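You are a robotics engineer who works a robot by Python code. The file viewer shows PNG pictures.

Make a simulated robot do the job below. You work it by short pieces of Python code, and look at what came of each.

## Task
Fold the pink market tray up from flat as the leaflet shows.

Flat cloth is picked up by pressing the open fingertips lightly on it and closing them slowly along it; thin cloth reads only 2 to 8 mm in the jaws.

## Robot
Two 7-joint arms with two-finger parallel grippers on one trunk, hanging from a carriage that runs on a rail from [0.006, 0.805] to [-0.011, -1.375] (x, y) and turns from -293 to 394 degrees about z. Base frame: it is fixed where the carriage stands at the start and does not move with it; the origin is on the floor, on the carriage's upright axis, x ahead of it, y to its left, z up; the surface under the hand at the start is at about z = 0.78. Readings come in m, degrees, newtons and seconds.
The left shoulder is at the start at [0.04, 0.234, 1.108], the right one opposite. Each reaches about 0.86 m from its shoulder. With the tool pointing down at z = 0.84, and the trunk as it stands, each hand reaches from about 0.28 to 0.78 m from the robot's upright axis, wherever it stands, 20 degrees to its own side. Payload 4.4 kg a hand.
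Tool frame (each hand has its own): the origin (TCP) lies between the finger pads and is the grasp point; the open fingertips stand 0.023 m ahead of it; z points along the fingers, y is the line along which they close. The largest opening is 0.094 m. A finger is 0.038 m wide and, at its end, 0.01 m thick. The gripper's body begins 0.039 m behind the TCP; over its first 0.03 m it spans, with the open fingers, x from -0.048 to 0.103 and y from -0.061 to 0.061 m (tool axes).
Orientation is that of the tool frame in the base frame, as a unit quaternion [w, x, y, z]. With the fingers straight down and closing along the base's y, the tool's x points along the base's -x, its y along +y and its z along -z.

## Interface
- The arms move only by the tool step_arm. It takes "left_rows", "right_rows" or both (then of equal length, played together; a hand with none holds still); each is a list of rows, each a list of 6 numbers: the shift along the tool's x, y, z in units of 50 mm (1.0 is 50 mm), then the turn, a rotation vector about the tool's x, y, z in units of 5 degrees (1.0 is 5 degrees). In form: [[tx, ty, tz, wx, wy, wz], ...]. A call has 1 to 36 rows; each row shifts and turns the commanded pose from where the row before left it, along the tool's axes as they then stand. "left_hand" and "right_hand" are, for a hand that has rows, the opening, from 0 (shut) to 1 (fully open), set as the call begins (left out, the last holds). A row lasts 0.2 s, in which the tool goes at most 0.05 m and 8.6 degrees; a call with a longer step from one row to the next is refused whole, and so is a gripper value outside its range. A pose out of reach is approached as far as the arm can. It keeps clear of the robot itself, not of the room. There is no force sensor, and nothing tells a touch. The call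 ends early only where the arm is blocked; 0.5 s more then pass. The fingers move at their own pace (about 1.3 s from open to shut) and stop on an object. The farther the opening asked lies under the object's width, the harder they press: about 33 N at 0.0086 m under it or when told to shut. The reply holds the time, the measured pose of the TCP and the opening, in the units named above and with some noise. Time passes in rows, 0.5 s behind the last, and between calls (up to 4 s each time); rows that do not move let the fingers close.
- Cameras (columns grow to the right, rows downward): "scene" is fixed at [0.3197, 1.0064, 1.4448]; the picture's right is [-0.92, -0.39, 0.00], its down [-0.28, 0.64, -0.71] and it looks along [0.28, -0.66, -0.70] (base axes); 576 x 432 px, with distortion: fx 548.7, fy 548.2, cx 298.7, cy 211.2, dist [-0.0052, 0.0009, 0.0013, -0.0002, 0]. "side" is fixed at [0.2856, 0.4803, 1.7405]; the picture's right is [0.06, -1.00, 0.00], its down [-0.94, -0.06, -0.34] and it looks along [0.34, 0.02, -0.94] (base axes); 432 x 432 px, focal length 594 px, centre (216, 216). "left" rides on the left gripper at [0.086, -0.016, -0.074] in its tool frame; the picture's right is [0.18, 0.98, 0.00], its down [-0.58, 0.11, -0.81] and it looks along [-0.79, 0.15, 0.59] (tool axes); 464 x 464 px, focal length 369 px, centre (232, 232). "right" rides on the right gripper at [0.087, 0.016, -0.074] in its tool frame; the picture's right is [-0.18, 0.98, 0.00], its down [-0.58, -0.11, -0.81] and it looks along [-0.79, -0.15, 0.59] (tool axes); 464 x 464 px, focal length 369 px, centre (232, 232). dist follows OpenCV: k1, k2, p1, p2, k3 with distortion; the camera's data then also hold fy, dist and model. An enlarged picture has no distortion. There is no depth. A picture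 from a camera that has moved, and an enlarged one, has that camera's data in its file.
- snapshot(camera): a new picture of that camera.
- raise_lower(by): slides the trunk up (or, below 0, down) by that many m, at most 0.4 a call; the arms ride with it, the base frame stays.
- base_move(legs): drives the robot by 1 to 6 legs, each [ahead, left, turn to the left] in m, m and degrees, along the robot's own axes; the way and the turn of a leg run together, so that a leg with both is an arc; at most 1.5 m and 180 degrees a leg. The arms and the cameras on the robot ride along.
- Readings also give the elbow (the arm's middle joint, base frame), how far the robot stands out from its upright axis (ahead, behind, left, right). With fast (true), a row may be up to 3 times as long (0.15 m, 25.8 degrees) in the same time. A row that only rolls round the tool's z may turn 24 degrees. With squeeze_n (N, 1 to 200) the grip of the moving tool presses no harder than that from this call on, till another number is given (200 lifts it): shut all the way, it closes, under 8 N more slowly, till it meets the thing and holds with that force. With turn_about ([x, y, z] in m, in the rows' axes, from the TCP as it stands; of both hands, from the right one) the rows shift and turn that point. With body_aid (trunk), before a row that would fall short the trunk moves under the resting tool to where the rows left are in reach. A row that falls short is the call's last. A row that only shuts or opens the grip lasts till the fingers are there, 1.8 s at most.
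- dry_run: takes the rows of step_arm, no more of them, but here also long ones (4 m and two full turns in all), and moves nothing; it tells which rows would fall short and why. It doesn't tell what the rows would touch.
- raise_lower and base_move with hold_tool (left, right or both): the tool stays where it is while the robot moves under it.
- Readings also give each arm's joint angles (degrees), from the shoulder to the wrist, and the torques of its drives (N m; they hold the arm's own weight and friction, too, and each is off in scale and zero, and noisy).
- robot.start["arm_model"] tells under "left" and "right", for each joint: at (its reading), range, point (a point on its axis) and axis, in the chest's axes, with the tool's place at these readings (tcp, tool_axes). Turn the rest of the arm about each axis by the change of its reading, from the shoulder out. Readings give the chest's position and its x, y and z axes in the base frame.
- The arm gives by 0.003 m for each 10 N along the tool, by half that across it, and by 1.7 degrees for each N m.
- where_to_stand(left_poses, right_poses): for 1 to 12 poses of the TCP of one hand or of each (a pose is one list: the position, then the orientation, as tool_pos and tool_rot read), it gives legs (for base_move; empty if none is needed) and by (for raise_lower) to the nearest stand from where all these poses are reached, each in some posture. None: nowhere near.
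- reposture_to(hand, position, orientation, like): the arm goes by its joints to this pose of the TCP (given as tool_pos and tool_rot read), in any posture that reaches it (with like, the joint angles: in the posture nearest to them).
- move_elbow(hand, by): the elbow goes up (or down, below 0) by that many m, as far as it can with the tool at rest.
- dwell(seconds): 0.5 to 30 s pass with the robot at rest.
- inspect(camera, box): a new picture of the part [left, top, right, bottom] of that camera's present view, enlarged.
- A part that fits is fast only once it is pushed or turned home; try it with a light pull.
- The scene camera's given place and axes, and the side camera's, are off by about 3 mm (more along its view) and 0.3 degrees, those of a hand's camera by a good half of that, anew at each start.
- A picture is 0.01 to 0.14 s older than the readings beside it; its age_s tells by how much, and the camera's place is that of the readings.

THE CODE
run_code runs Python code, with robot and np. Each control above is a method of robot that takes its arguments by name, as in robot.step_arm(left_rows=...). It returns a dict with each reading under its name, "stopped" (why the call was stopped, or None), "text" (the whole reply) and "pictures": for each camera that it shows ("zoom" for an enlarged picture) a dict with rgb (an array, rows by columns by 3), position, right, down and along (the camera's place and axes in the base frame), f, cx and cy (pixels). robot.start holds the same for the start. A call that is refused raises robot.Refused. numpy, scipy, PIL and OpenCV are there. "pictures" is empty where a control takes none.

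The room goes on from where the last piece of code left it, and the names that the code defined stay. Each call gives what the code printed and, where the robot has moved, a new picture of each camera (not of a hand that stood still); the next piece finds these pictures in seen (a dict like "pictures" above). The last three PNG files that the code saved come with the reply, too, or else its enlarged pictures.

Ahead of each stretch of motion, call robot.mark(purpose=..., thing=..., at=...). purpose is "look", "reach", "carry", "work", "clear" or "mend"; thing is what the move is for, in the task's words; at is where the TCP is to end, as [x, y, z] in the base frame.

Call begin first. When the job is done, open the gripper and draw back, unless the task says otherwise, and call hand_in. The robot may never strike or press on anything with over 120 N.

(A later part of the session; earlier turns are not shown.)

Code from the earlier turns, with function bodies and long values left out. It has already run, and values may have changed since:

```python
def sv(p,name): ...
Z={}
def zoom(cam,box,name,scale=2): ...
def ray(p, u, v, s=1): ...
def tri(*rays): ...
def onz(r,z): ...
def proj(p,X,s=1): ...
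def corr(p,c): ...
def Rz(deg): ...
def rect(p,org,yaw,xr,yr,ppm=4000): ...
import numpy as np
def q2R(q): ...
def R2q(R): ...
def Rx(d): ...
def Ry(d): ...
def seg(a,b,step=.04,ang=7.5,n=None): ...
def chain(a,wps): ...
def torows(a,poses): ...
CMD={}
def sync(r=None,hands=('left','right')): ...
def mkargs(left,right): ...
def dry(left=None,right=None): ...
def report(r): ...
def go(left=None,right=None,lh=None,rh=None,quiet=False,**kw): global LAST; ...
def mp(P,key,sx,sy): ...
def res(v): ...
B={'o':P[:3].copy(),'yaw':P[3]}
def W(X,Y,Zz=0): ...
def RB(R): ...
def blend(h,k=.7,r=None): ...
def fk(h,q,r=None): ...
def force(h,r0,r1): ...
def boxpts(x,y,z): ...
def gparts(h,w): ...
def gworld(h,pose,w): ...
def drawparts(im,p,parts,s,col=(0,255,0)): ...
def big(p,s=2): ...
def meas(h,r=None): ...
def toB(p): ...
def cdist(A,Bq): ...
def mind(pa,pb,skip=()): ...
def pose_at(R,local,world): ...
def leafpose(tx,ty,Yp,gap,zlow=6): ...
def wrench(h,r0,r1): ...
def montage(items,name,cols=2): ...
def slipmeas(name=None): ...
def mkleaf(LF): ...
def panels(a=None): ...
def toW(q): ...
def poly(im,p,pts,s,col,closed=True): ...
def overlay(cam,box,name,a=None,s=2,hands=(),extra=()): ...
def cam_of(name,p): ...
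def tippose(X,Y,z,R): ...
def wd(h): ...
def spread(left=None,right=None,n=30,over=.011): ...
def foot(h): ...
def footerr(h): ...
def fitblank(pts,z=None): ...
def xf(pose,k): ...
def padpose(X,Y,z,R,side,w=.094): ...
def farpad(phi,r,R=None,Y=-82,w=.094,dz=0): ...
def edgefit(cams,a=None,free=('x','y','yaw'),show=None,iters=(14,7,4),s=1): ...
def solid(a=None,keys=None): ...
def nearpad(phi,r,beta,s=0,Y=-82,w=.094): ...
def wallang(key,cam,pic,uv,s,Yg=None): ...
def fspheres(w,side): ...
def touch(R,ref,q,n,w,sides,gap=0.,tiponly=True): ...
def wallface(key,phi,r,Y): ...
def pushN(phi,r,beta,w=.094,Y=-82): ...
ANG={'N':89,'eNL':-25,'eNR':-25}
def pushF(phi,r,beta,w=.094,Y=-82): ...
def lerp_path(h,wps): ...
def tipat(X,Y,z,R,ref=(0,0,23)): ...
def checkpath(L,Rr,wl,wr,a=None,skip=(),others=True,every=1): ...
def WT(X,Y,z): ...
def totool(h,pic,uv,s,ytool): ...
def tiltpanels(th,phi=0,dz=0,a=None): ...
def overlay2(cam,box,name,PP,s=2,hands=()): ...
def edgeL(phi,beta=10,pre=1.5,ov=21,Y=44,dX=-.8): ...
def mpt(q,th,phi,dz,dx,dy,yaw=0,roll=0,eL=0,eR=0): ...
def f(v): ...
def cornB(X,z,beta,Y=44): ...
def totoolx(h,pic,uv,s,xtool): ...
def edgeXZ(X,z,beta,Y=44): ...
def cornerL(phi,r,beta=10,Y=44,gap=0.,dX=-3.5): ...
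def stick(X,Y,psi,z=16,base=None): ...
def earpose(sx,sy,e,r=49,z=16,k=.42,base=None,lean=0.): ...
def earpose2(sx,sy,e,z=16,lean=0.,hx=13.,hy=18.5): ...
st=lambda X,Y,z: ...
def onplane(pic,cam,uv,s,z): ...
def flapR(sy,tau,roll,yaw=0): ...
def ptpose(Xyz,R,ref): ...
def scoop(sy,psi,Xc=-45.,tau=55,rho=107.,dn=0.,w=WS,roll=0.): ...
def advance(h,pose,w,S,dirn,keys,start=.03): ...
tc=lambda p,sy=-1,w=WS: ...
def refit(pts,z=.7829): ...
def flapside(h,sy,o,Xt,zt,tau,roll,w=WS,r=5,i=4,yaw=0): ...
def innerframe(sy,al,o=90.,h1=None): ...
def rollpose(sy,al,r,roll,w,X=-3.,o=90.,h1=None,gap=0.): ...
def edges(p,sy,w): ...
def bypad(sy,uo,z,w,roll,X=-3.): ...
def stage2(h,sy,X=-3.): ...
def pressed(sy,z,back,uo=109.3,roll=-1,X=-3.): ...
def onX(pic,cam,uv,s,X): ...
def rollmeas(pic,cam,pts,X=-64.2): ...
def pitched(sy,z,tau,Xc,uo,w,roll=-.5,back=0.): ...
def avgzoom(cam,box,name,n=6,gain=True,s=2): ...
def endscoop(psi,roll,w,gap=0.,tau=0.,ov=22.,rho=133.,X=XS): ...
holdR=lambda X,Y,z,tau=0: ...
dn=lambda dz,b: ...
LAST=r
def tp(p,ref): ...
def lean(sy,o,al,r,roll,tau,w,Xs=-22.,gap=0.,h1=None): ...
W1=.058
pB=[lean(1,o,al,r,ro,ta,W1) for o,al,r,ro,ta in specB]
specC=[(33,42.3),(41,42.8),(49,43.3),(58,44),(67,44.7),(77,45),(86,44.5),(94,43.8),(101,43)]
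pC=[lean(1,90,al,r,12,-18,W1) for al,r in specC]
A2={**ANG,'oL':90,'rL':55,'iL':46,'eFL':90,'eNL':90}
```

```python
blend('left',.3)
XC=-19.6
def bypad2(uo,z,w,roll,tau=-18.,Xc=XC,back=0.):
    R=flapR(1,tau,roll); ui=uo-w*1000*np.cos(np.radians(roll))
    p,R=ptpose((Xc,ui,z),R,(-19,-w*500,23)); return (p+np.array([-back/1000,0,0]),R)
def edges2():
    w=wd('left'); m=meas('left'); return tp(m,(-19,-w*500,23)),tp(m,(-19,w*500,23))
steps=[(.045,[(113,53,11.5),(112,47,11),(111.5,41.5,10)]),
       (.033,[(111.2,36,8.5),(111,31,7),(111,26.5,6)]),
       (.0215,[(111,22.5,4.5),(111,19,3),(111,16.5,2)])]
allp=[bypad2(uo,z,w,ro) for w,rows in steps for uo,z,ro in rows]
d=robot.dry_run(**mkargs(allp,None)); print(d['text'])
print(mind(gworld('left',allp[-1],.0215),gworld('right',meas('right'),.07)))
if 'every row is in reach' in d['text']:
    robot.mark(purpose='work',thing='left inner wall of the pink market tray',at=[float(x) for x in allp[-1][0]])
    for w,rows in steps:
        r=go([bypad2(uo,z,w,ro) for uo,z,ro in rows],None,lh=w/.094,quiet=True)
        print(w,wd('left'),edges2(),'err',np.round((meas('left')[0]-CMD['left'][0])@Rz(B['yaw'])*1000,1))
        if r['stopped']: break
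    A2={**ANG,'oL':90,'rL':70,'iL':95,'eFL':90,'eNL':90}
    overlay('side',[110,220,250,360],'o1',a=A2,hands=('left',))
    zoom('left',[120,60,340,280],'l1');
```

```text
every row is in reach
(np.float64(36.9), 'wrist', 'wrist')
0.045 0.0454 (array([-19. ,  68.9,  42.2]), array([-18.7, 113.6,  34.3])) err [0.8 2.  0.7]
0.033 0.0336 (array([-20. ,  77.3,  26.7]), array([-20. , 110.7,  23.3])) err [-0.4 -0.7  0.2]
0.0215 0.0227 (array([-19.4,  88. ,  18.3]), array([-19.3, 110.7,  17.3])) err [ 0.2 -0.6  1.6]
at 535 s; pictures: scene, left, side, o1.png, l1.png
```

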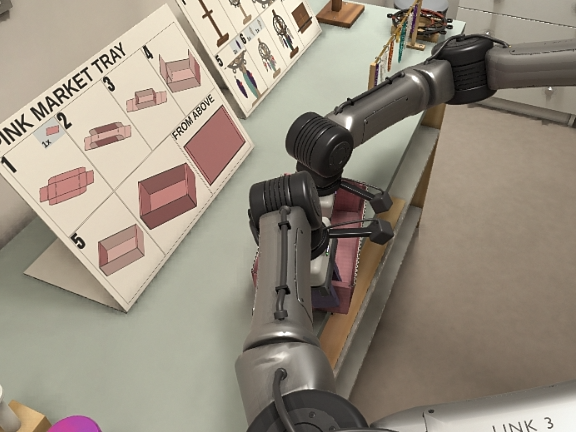

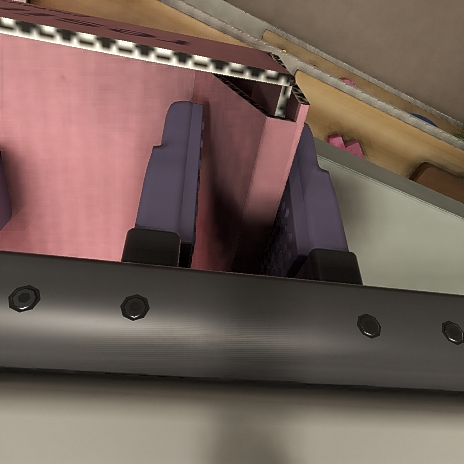

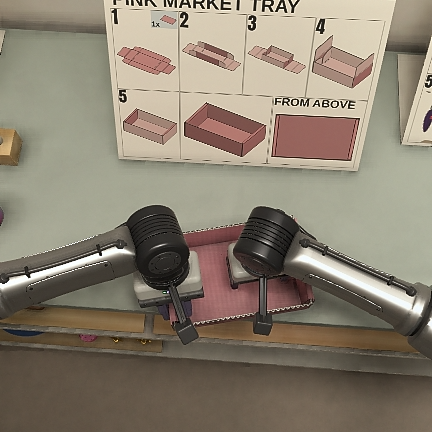

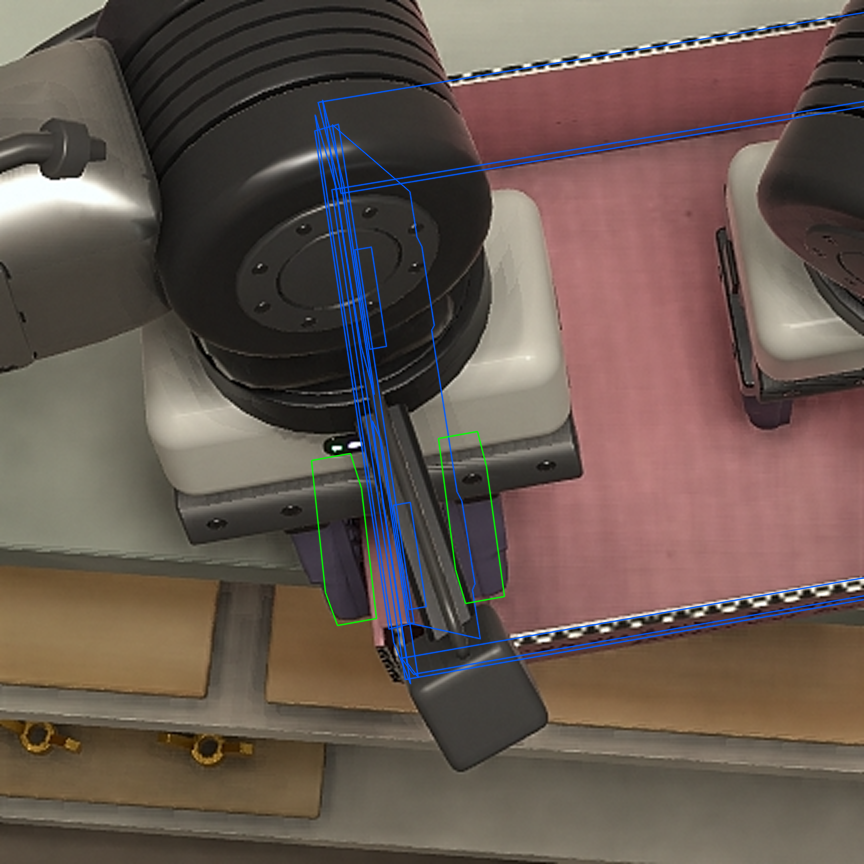

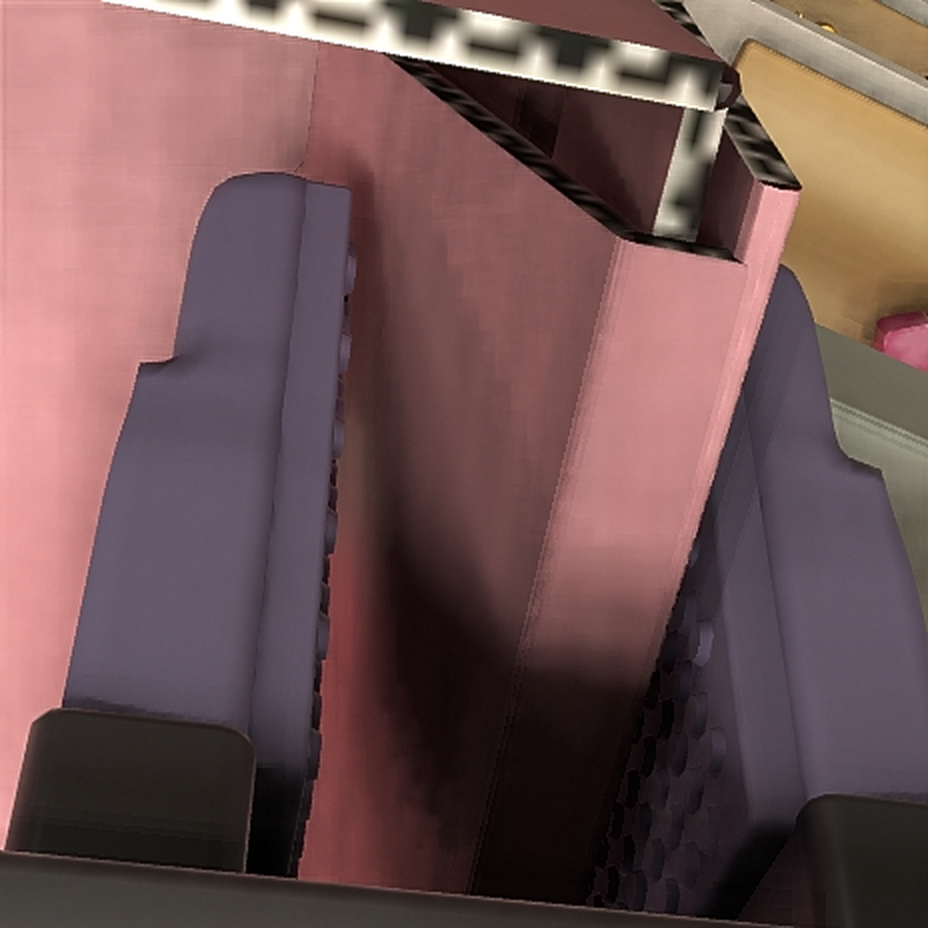

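```python
def onZ(pic,cam,uv,s,z):
    p=cam_of(cam,Z[pic]); u=(uv[0]+.5)/s-.5; v=(uv[1]+.5)/s-.5
    d=np.array(p['along'])+(u-p['cx'])/p['f']*np.array(p['right'])+(v-p['cy'])/p.get('fy',p['f'])*np.array(p['down'])
    o=toB(np.array(p['position'])); d=d@Rz(B['yaw']); return np.round(o+d*(z-o[2])/d[2],2)
print('cam',np.round(toB(np.array(Z['l1']['position'])),1))
for nm,uv,z in [('ear in',(680,110),60),('ear out',(724,112),60),('ear in',(655,232),60),('ear out',(697,240),60),('wall end',(722,85),61.5),
   ('outer wall top in',(762,182),63.5),('outer wall top out',(800,188),63.5),('roll in',(620,236),67),('roll out',(742,262),65),
   ('slot in',(520,110),0),('slot out',(556,122),0),('inner wall foot',(316,45),8)]:
    print(nm,onZ('l1','left',uv,2,z))
print('inner pad',totoolx('left','l1',(351,189),2,19),'w',wd('left'))
avgzoom('left',[190,40,320,170],'l2');
```

```text
cam [-90.6  88.3 143.4]
ear in [-71.14 103.65  60.  ]
ear out [-71.43 105.92  60.  ]
ear in [-64.76 103.88  60.  ]
ear out [-64.72 106.23  60.  ]
wall end [-73.01 105.16  61.5 ]
outer wall top in [-69.21 108.    63.5 ]
outer wall top out [-69.24 110.    63.5 ]
roll in [-66.39 100.9   67.  ]
roll out [-65.5  107.74  65.  ]
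slot in [-55.3  100.69   0.  ]
slot out [-54.83 104.05   0.  ]
inner wall foot [-59.45  82.61   8.  ]
inner pad [ 19.  -12.9  22.3] w 0.0227
at 535 s; pictures: l2.png
```

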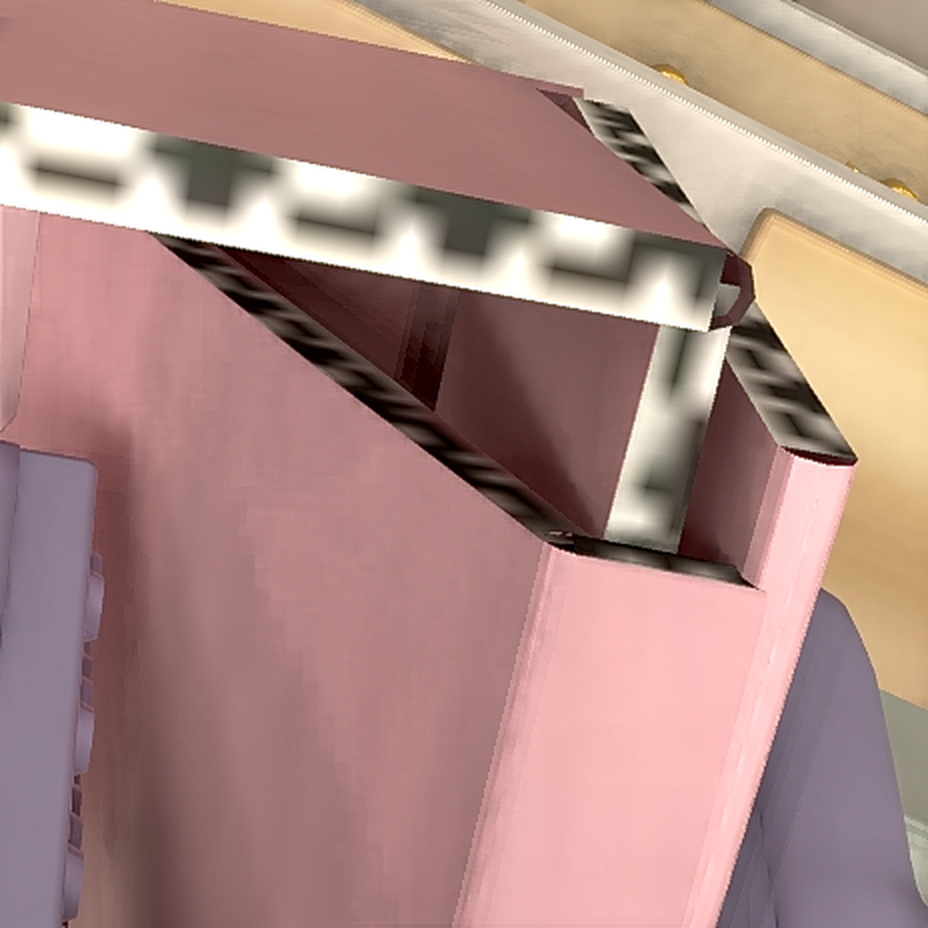

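```python
blend('left',.3)
WP=.0093
ps=[bypad2(110.2,15.5,WP,1),bypad2(109.9,15,WP,0),bypad2(109.7,14.5,WP,-1),bypad2(109.7,14.5,WP,-1)]
robot.mark(purpose='work',thing='left inner wall of the pink market tray',at=[float(x) for x in ps[-1][0]])
r=go(ps,None,lh=.0084/.094)
print(wd('left'),edges2(),'err',np.round((meas('left')[0]-CMD['left'][0])@Rz(B['yaw'])*1000,1))
avgzoom('left',[180,40,310,170],'l2');
overlay('side',[110,220,250,360],'o1',a={**ANG,'oL':90,'rL':65,'iL':115,'eFL':90,'eNL':90});
```

```text
left pos [0.4694 0.5611 0.8292] err mm [ 1.5 -1.   4. ] deg [-0.76 -0.25 -0.28] w 0.0123 q [73.1, 29.8, -87.7, 97.8, 92.2, -89.2, 79.7]
right pos [0.5318 0.4291 0.8061] err mm [ 3.4 -1.7 13.2] deg [-0.07 -0.17 -0.04] w 0.0703 q [65.2, 19.2, -78.2, 89.3, 66.4, -92.4, 54.9]
0.0123 (array([-18.4,  97.1,  18.5]), array([-18.3, 109.4,  18.6])) err [ 1.2 -1.3  4. ]
at 537 s; pictures: scene, left, side, l2.png, o1.png
```

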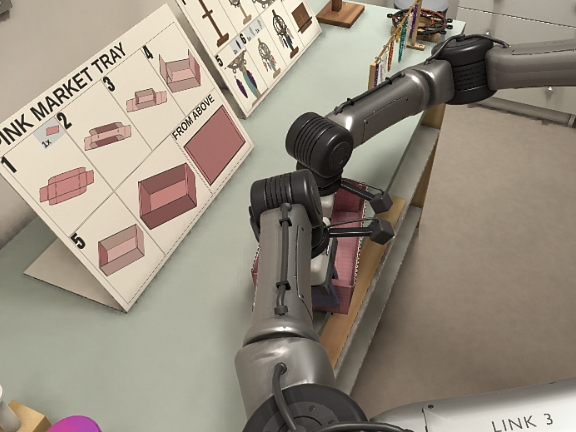

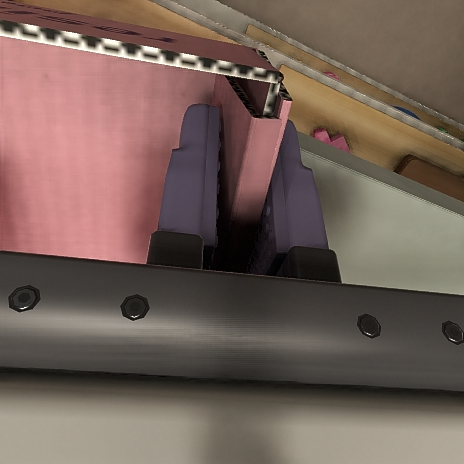

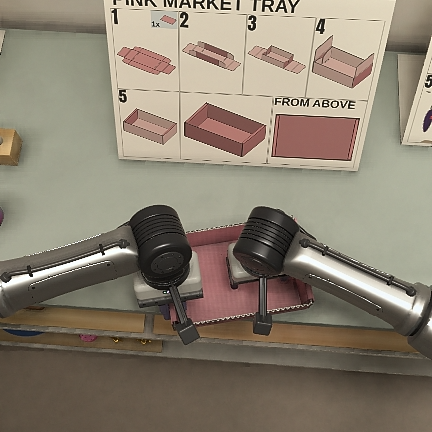

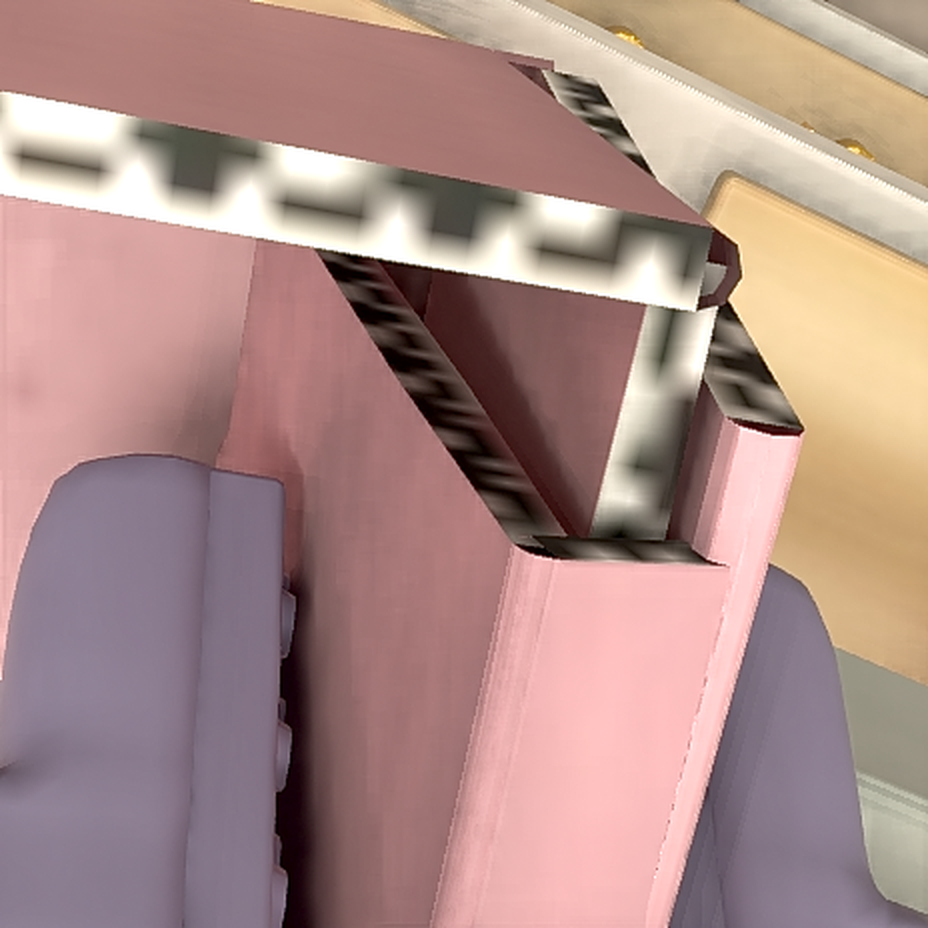

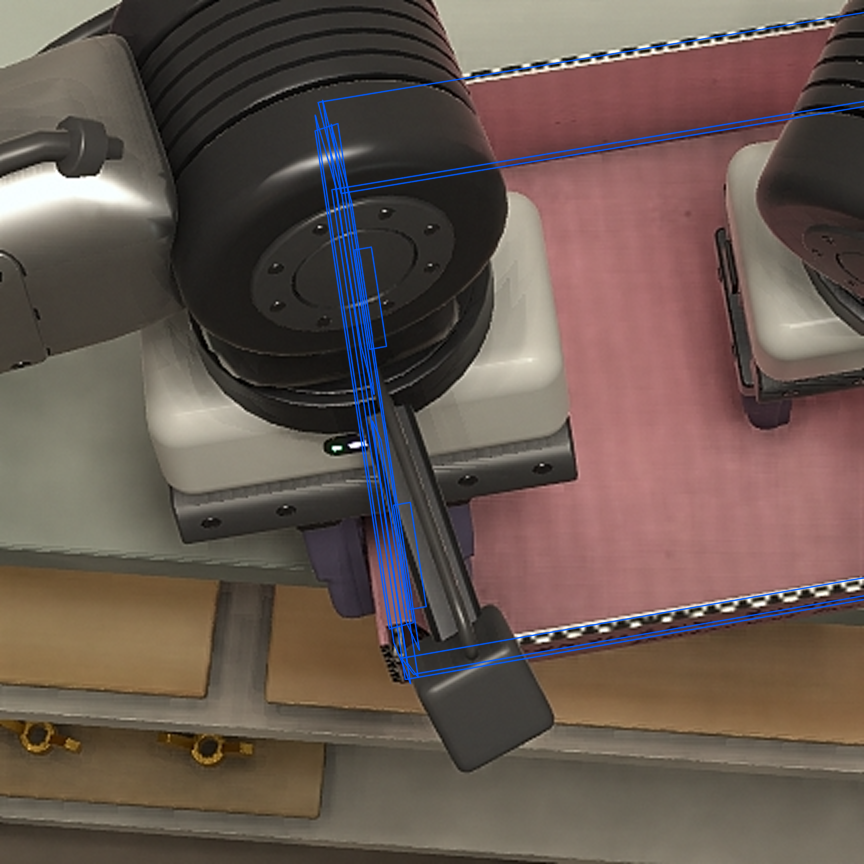

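```python
for nm,uv,z in [('foot',(256,242),3),('foot',(235,398),3),('tab end',(218,455),0),('ear in',(645,308),60),('ear out',(712,312),60),('ear in',(592,535),60),('ear out',(667,540),60),
   ('outer wall top in',(733,421),63.5),('outer wall top out',(802,432),63.5),('roll in',(512,545),67.5),('roll out',(727,565),64),('outer foot',(546,72),0),('slot out',(432,290),0)]:
    print(nm,onZ('l2','left',uv,2,z))
print('inner pad',onZ('l2','left',(283,481),2,30.3), totoolx('left','l2',(283,481),2,19))
for uv in [(512,545),(545,535),(690,542),(727,565),(318,253),(378,262)]: print(uv,onX('l2','left',uv,2,-64.9))
print(LAST['left_joint torques'])
avgzoom('scene',[290,250,380,340],'s2',gain=False);
```

```text
foot [-57.09  94.53   3.  ]
foot [-49.31  94.55   3.  ]
tab end [-45.36  94.22   0.  ]
ear in [-69.9  103.58  60.  ]
ear out [-70.11 105.66  60.  ]
ear in [-62.79 103.48  60.  ]
ear out [-62.99 105.94  60.  ]
outer wall top in [-67.91 106.29  63.5 ]
outer wall top out [-67.91 108.46  63.5 ]
roll in [-64.47  99.73  67.5 ]
roll out [-63.74 107.08  64.  ]
outer foot [-66.61 107.88   0.  ]
slot out [-55.5  104.11   0.  ]
inner pad [-53.84  95.6   30.3 ] [19.  -7.9 21.8]
(512, 545) [-64.9   99.51  68.85]
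(545, 535) [-64.9  100.64  67.48]
(690, 542) [-64.9  105.28  66.05]
(727, 565) [-64.9  106.15  67.69]
(318, 253) [-64.9   95.07  37.76]
(378, 262) [-64.9   97.41  37.61]
[14.66, 2.63, 3.38, -1.24, -0.68, -0.5, 0.34]
at 537 s; pictures: s2.png
```

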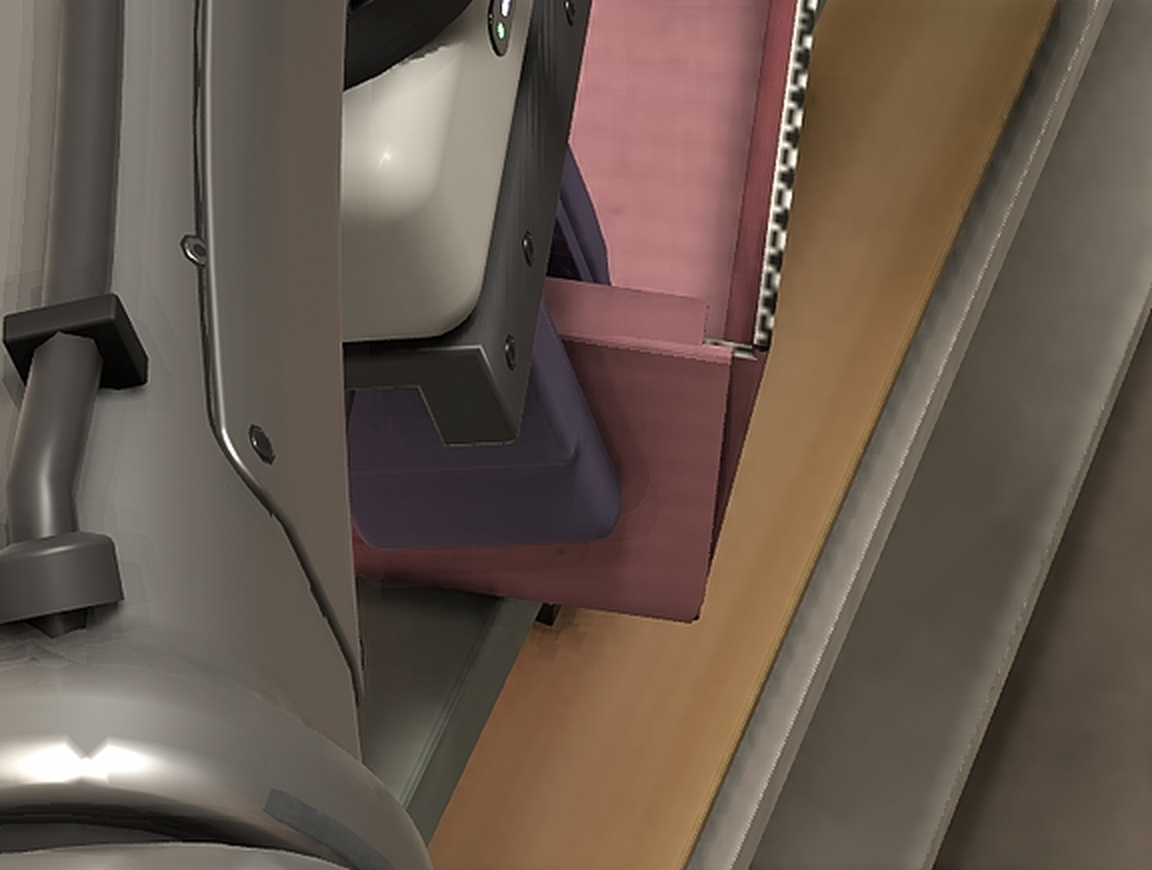

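```python
avgzoom('left',[230,70,308,148],'l3',n=8);
avgzoom('left',[185,55,263,133],'l4',n=8);
rL0=LAST
```

```text
at 537 s; pictures: l3.png, l4.png
```

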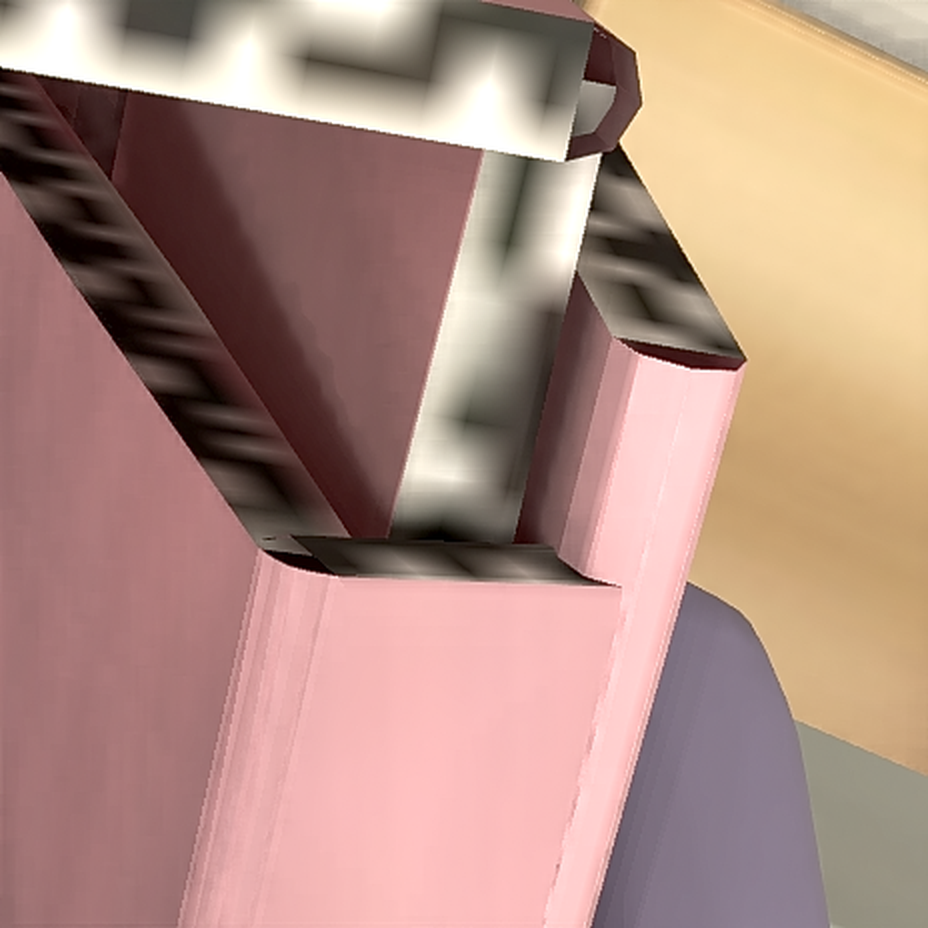

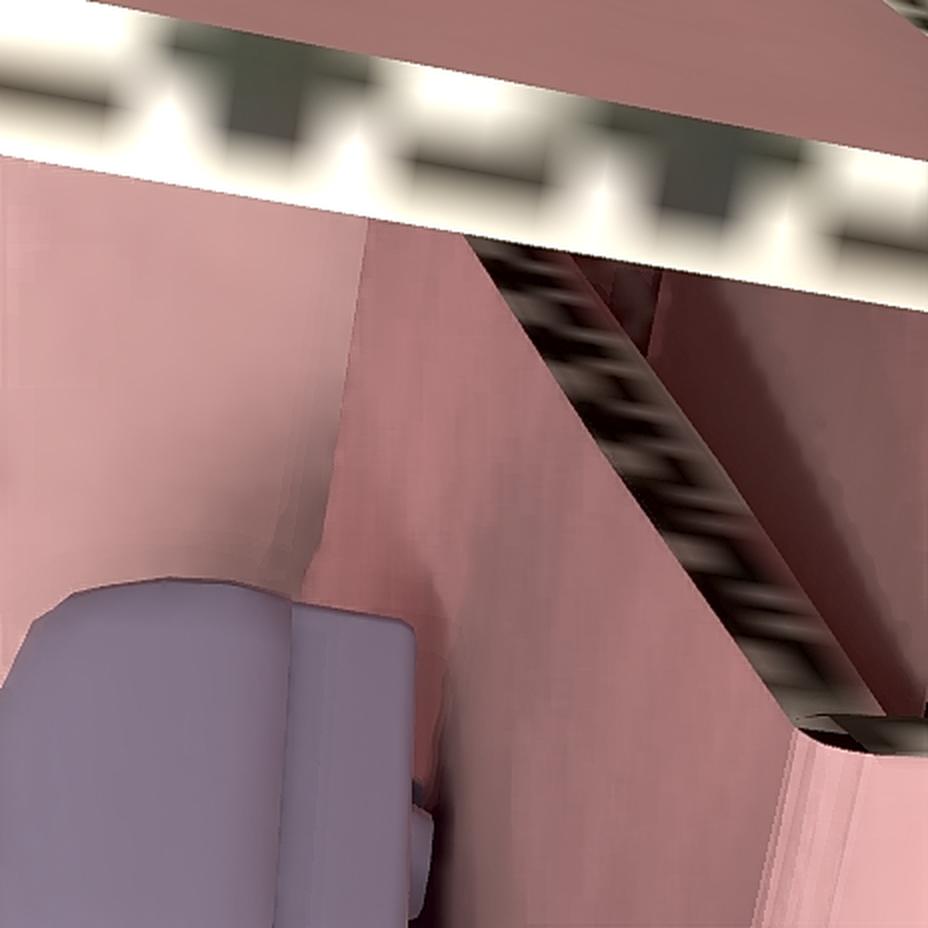

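```python
for X in (-63.4,-63.7,-64.2): rollmeas('l3','left',[(553,547),(290,536),(622,586),(340,575)],X)
print(onZ('l3','left',(617,337),2,62.7),onZ('l3','left',(745,359),2,62.7))
print(onZ('l4','left',(368,220),2,3),onZ('l4','left',(320,548),2,3),onZ('l4','left',(302,590),2,0))
```

```text
H1 [-63.4   106.915  62.095] H2 [-63.4   101.39   63.895] slant 18.04518762760395 len 5.810819649584721 top [-63.4  101.76  64.8 ]
H1 [-63.7   106.68   63.065] H2 [-63.7  101.22  64.84] slant 18.008907089245604 len 5.741273813362337 top [-63.7  101.59  65.73]
H1 [-64.2  106.29  64.67] H2 [-64.2   100.94   66.415] slant 18.064680606066847 len 5.627390603112596 top [-64.2  101.3   67.29]
[-67.81 106.28  62.7 ] [-67.78 108.72  62.7 ]
[-57.22  94.55   3.  ] [-47.32  94.45   3.  ] [-45.02  94.21   0.  ]
at 537 s; pictures: none, as the robot has not moved
```

```python
ps=[bypad2(110.0,16.5,WP,-.7),bypad2(110.0,17.5,WP,-.5),bypad2(110.0,17.5,WP,-.5),bypad2(110.0,17.5,WP,-.5)]
r=go(ps,None,lh=.0068/.094)
print(wd('left'),edges2(),'err',np.round((meas('left')[0]-CMD['left'][0])@Rz(B['yaw'])*1000,1))
avgzoom('left',[180,40,310,170],'l2');
avgzoom('left',[225,70,303,148],'l3',n=8);
```

```text
left pos [0.4691 0.5625 0.8279] err mm [ 1.3 -0.1 -0.3] deg [-0.17 -0.01 -0.3 ] w 0.0093 q [73.1, 29.9, -87.7, 97.7, 92.3, -89.5, 79.6]
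right pos [0.5318 0.4291 0.8061] err mm [ 3.4 -1.7 13.2] deg [-0.07 -0.17 -0.04] w 0.0703 q [65.2, 19.2, -78.2, 89.3, 66.4, -92.4, 54.9]
0.0093 (array([-18.4, 100.1,  17.2]), array([-18.3, 109.4,  17.3])) err [ 1.3 -0.4 -0.3]
at 538 s; pictures: scene, left, side, l2.png, l3.png
```

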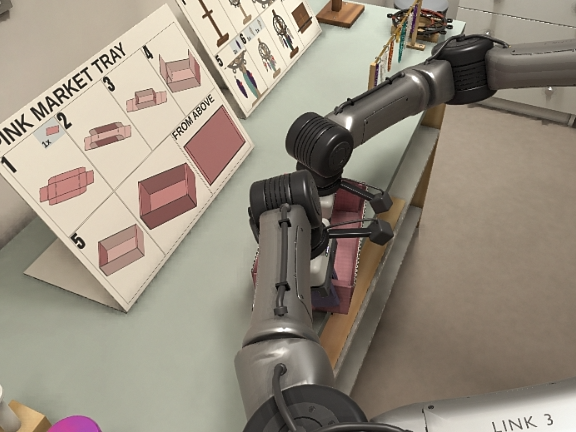

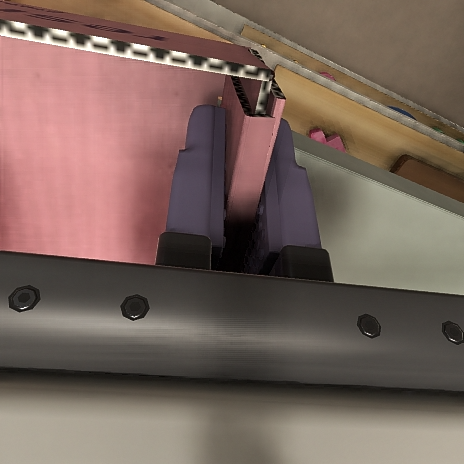

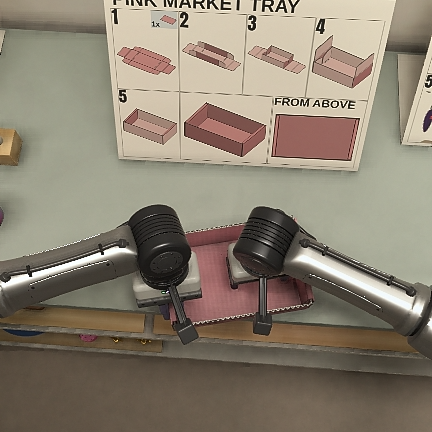

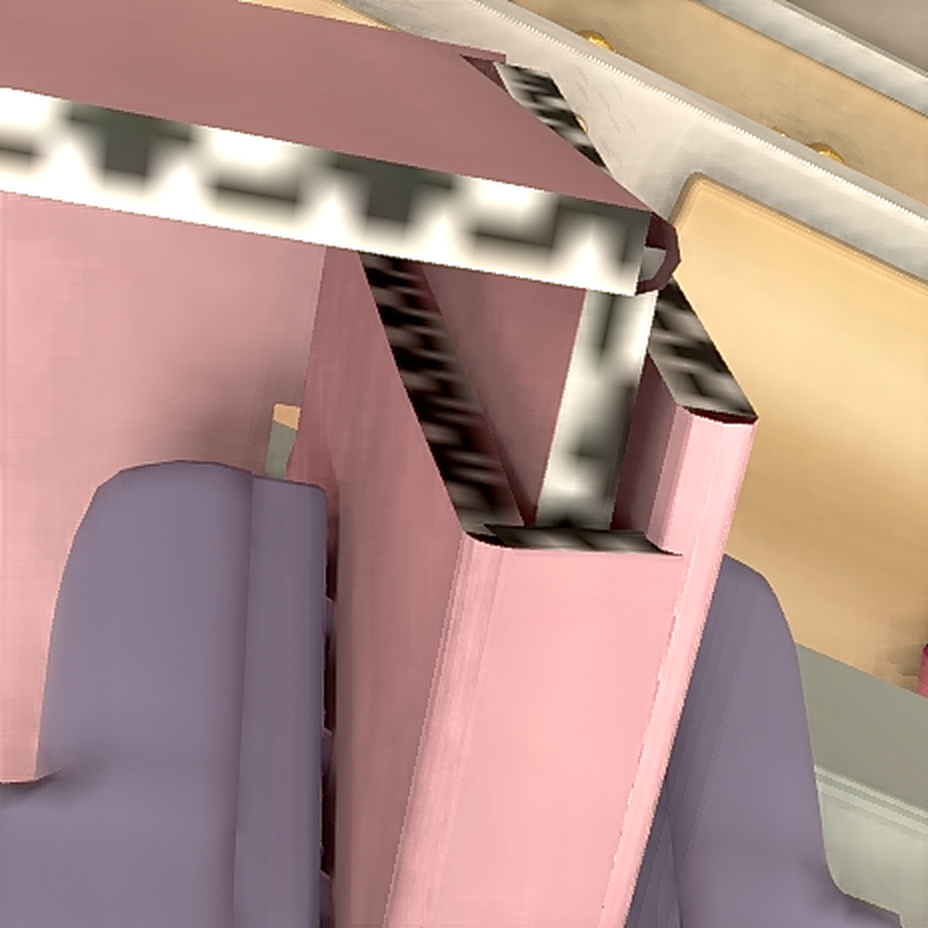

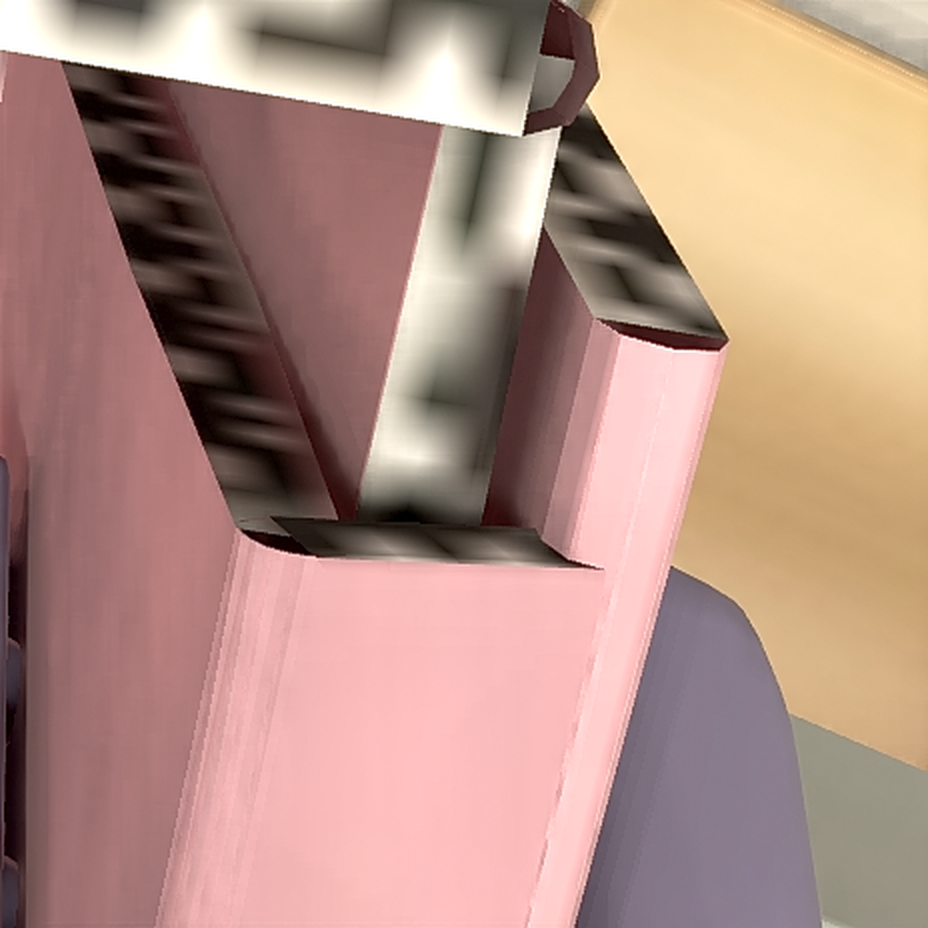

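```python
blend('left',.5); rL0=LAST
XC=-18.8
def press(z,tau,back): return bypad2(109.7,z,WP,-.5,tau=tau,Xc=XC,back=back)
ps=[press(*a) for a in [(14.5,-18.7,0),(11.5,-19.4,.5),(8.5,-20,1),(5,-20.5,1.8),(1.5,-21,2.8),(-2,-21.4,4),(-5.5,-21.7,5.2),(-9,-22,6.5),(-9,-22,6.5),(-9,-22,6.5)]]
robot.mark(purpose='work',thing='left tabs of the pink market tray',at=[float(x) for x in press(5,-20,0)[0]])
r=go(ps,None,lh=0.,squeeze_n=6)
print(wd('left'),edges2(),'err',np.round((meas('left')[0]-CMD['left'][0])@Rz(B['yaw'])*1000,1),wrench('left',rL0,r))
avgzoom('left',[180,30,310,160],'l2');
avgzoom('left',[225,60,303,138],'l3',n=8);
```

```text
left pos [0.4697 0.5626 0.8168] err mm [ 5.7 -0.4 14.4] deg [ 0.49 -2.89 -0.43] w 0.0095 q [71.7, 29.5, -87.8, 96.3, 92.2, -89.1, 78.4]
right pos [0.5319 0.4292 0.8061] err mm [ 3.5 -1.6 13.2] deg [-0.09 -0.06 -0.04] w 0.0703 q [65.1, 19.2, -78.3, 89.5, 66.5, -92.5, 55.0]
0.0095 (array([-18.3, 100. ,   5.9]), array([-18.2, 109.5,   6. ])) err [ 5.4 -1.7 14.4] (array([ 4.67,  0.29, 28.33,  0.68, -0.48, -0.4 ]), array([-0.48, -0.1 ,  0.3 ,  0.03, -0.02, -0.02,  0.  ]))
at 540 s; pictures: scene, left, side, l2.png, l3.png
```

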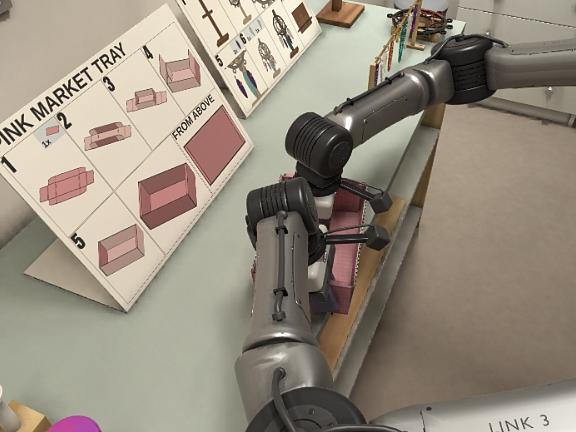

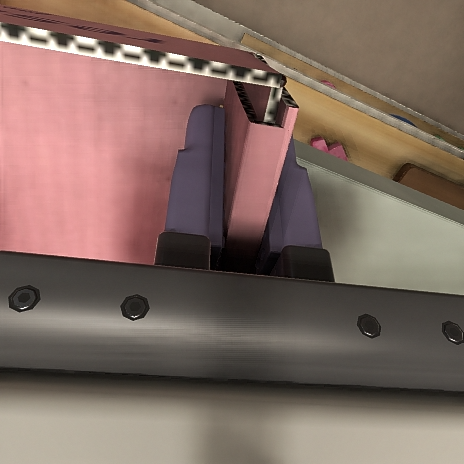

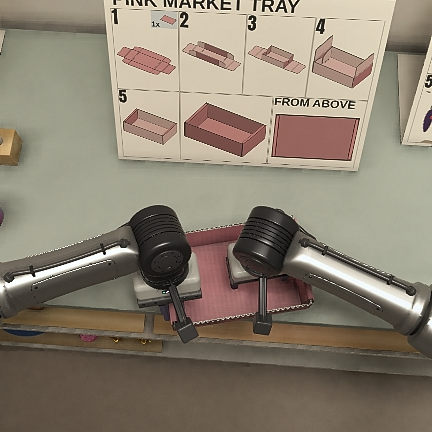

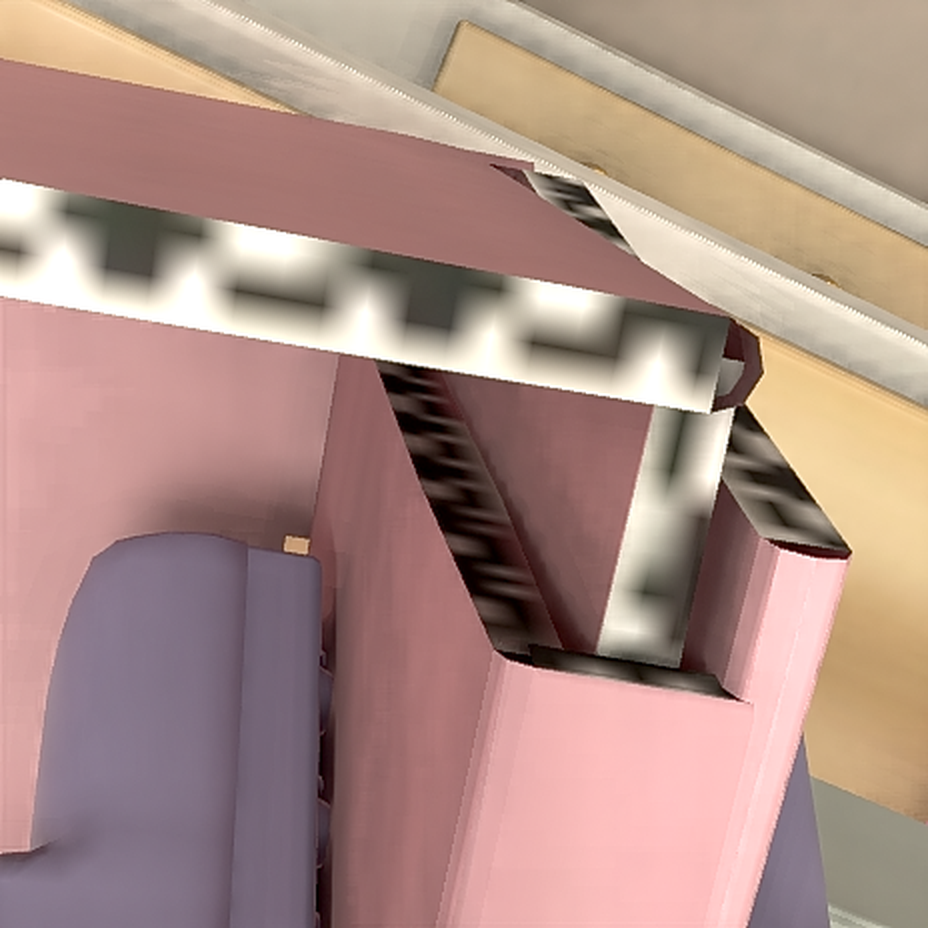

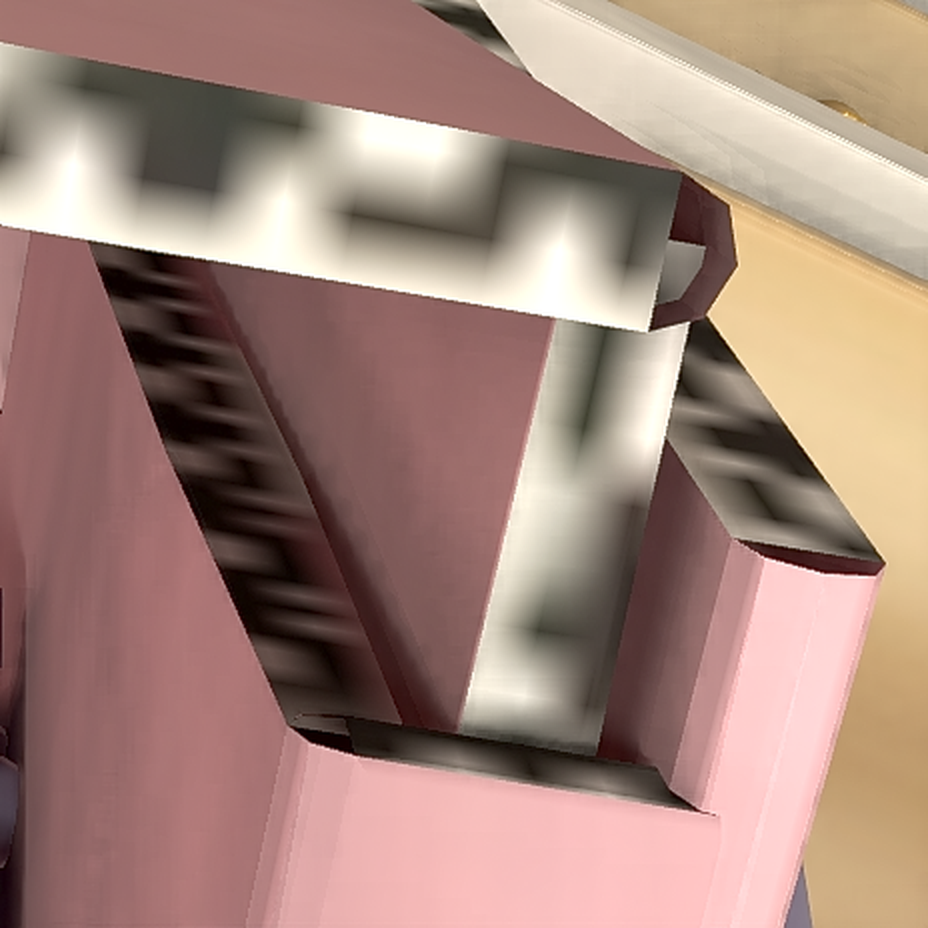

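```python
for X in (-63.4,-63.9): rollmeas('l3','left',[(657,767),(348,718),(716,815),(360,757)],X)
m=meas('left'); print('palm far edge',tp(m,(-25,0,-39)),'box',tp(m,(-48,0,-52)))
print([k for k in Z])
avgzoom('left',[190,70,268,148],'l4',n=8);
zoom('right',[0,0,464,464],'r1');
```

```text
H1 [-63.4   105.53   64.305] H2 [-63.4   100.085  64.11 ] slant -2.051038417090966 len 5.448490616675419 top [-63.4  100.07  65.06]
H1 [-63.9   105.105  65.925] H2 [-63.9    99.79   65.735] slant -2.0473310370212694 len 5.318394964648651 top [-63.9   99.78  66.66]
palm far edge [  7.7 104.2  62.6] box [ 33.7 104.   67.4]
['a', 'b', 'c', 'd', 'e', 'f', 'g', 'h', 'i', 'j', 'k', 'l', 'm', 'n', 'o', 'c2', 'd2', 'g2', 'c3', 'cc', 'a2', 'a3', 'a4', 'c4', 'm10', 'm11', 'm12', 'm13', 'm14', 'm15', 'corner', 'junc', 's0', 's1', 'c5', 'd5', 'f5', 'd6', 'f6', 'b6', 'g6', 'A7', 'A8', 'A9', 'leaf1', 'ov1', 'ov2', 'ov3', 'fz1', 'fz2', 'lf', 's2', 's3', 's4', 's5', 'o1', 'l1', 'o2', 'l2', 'l3', 'l4']
at 540 s; pictures: l4.png, r1.png
```

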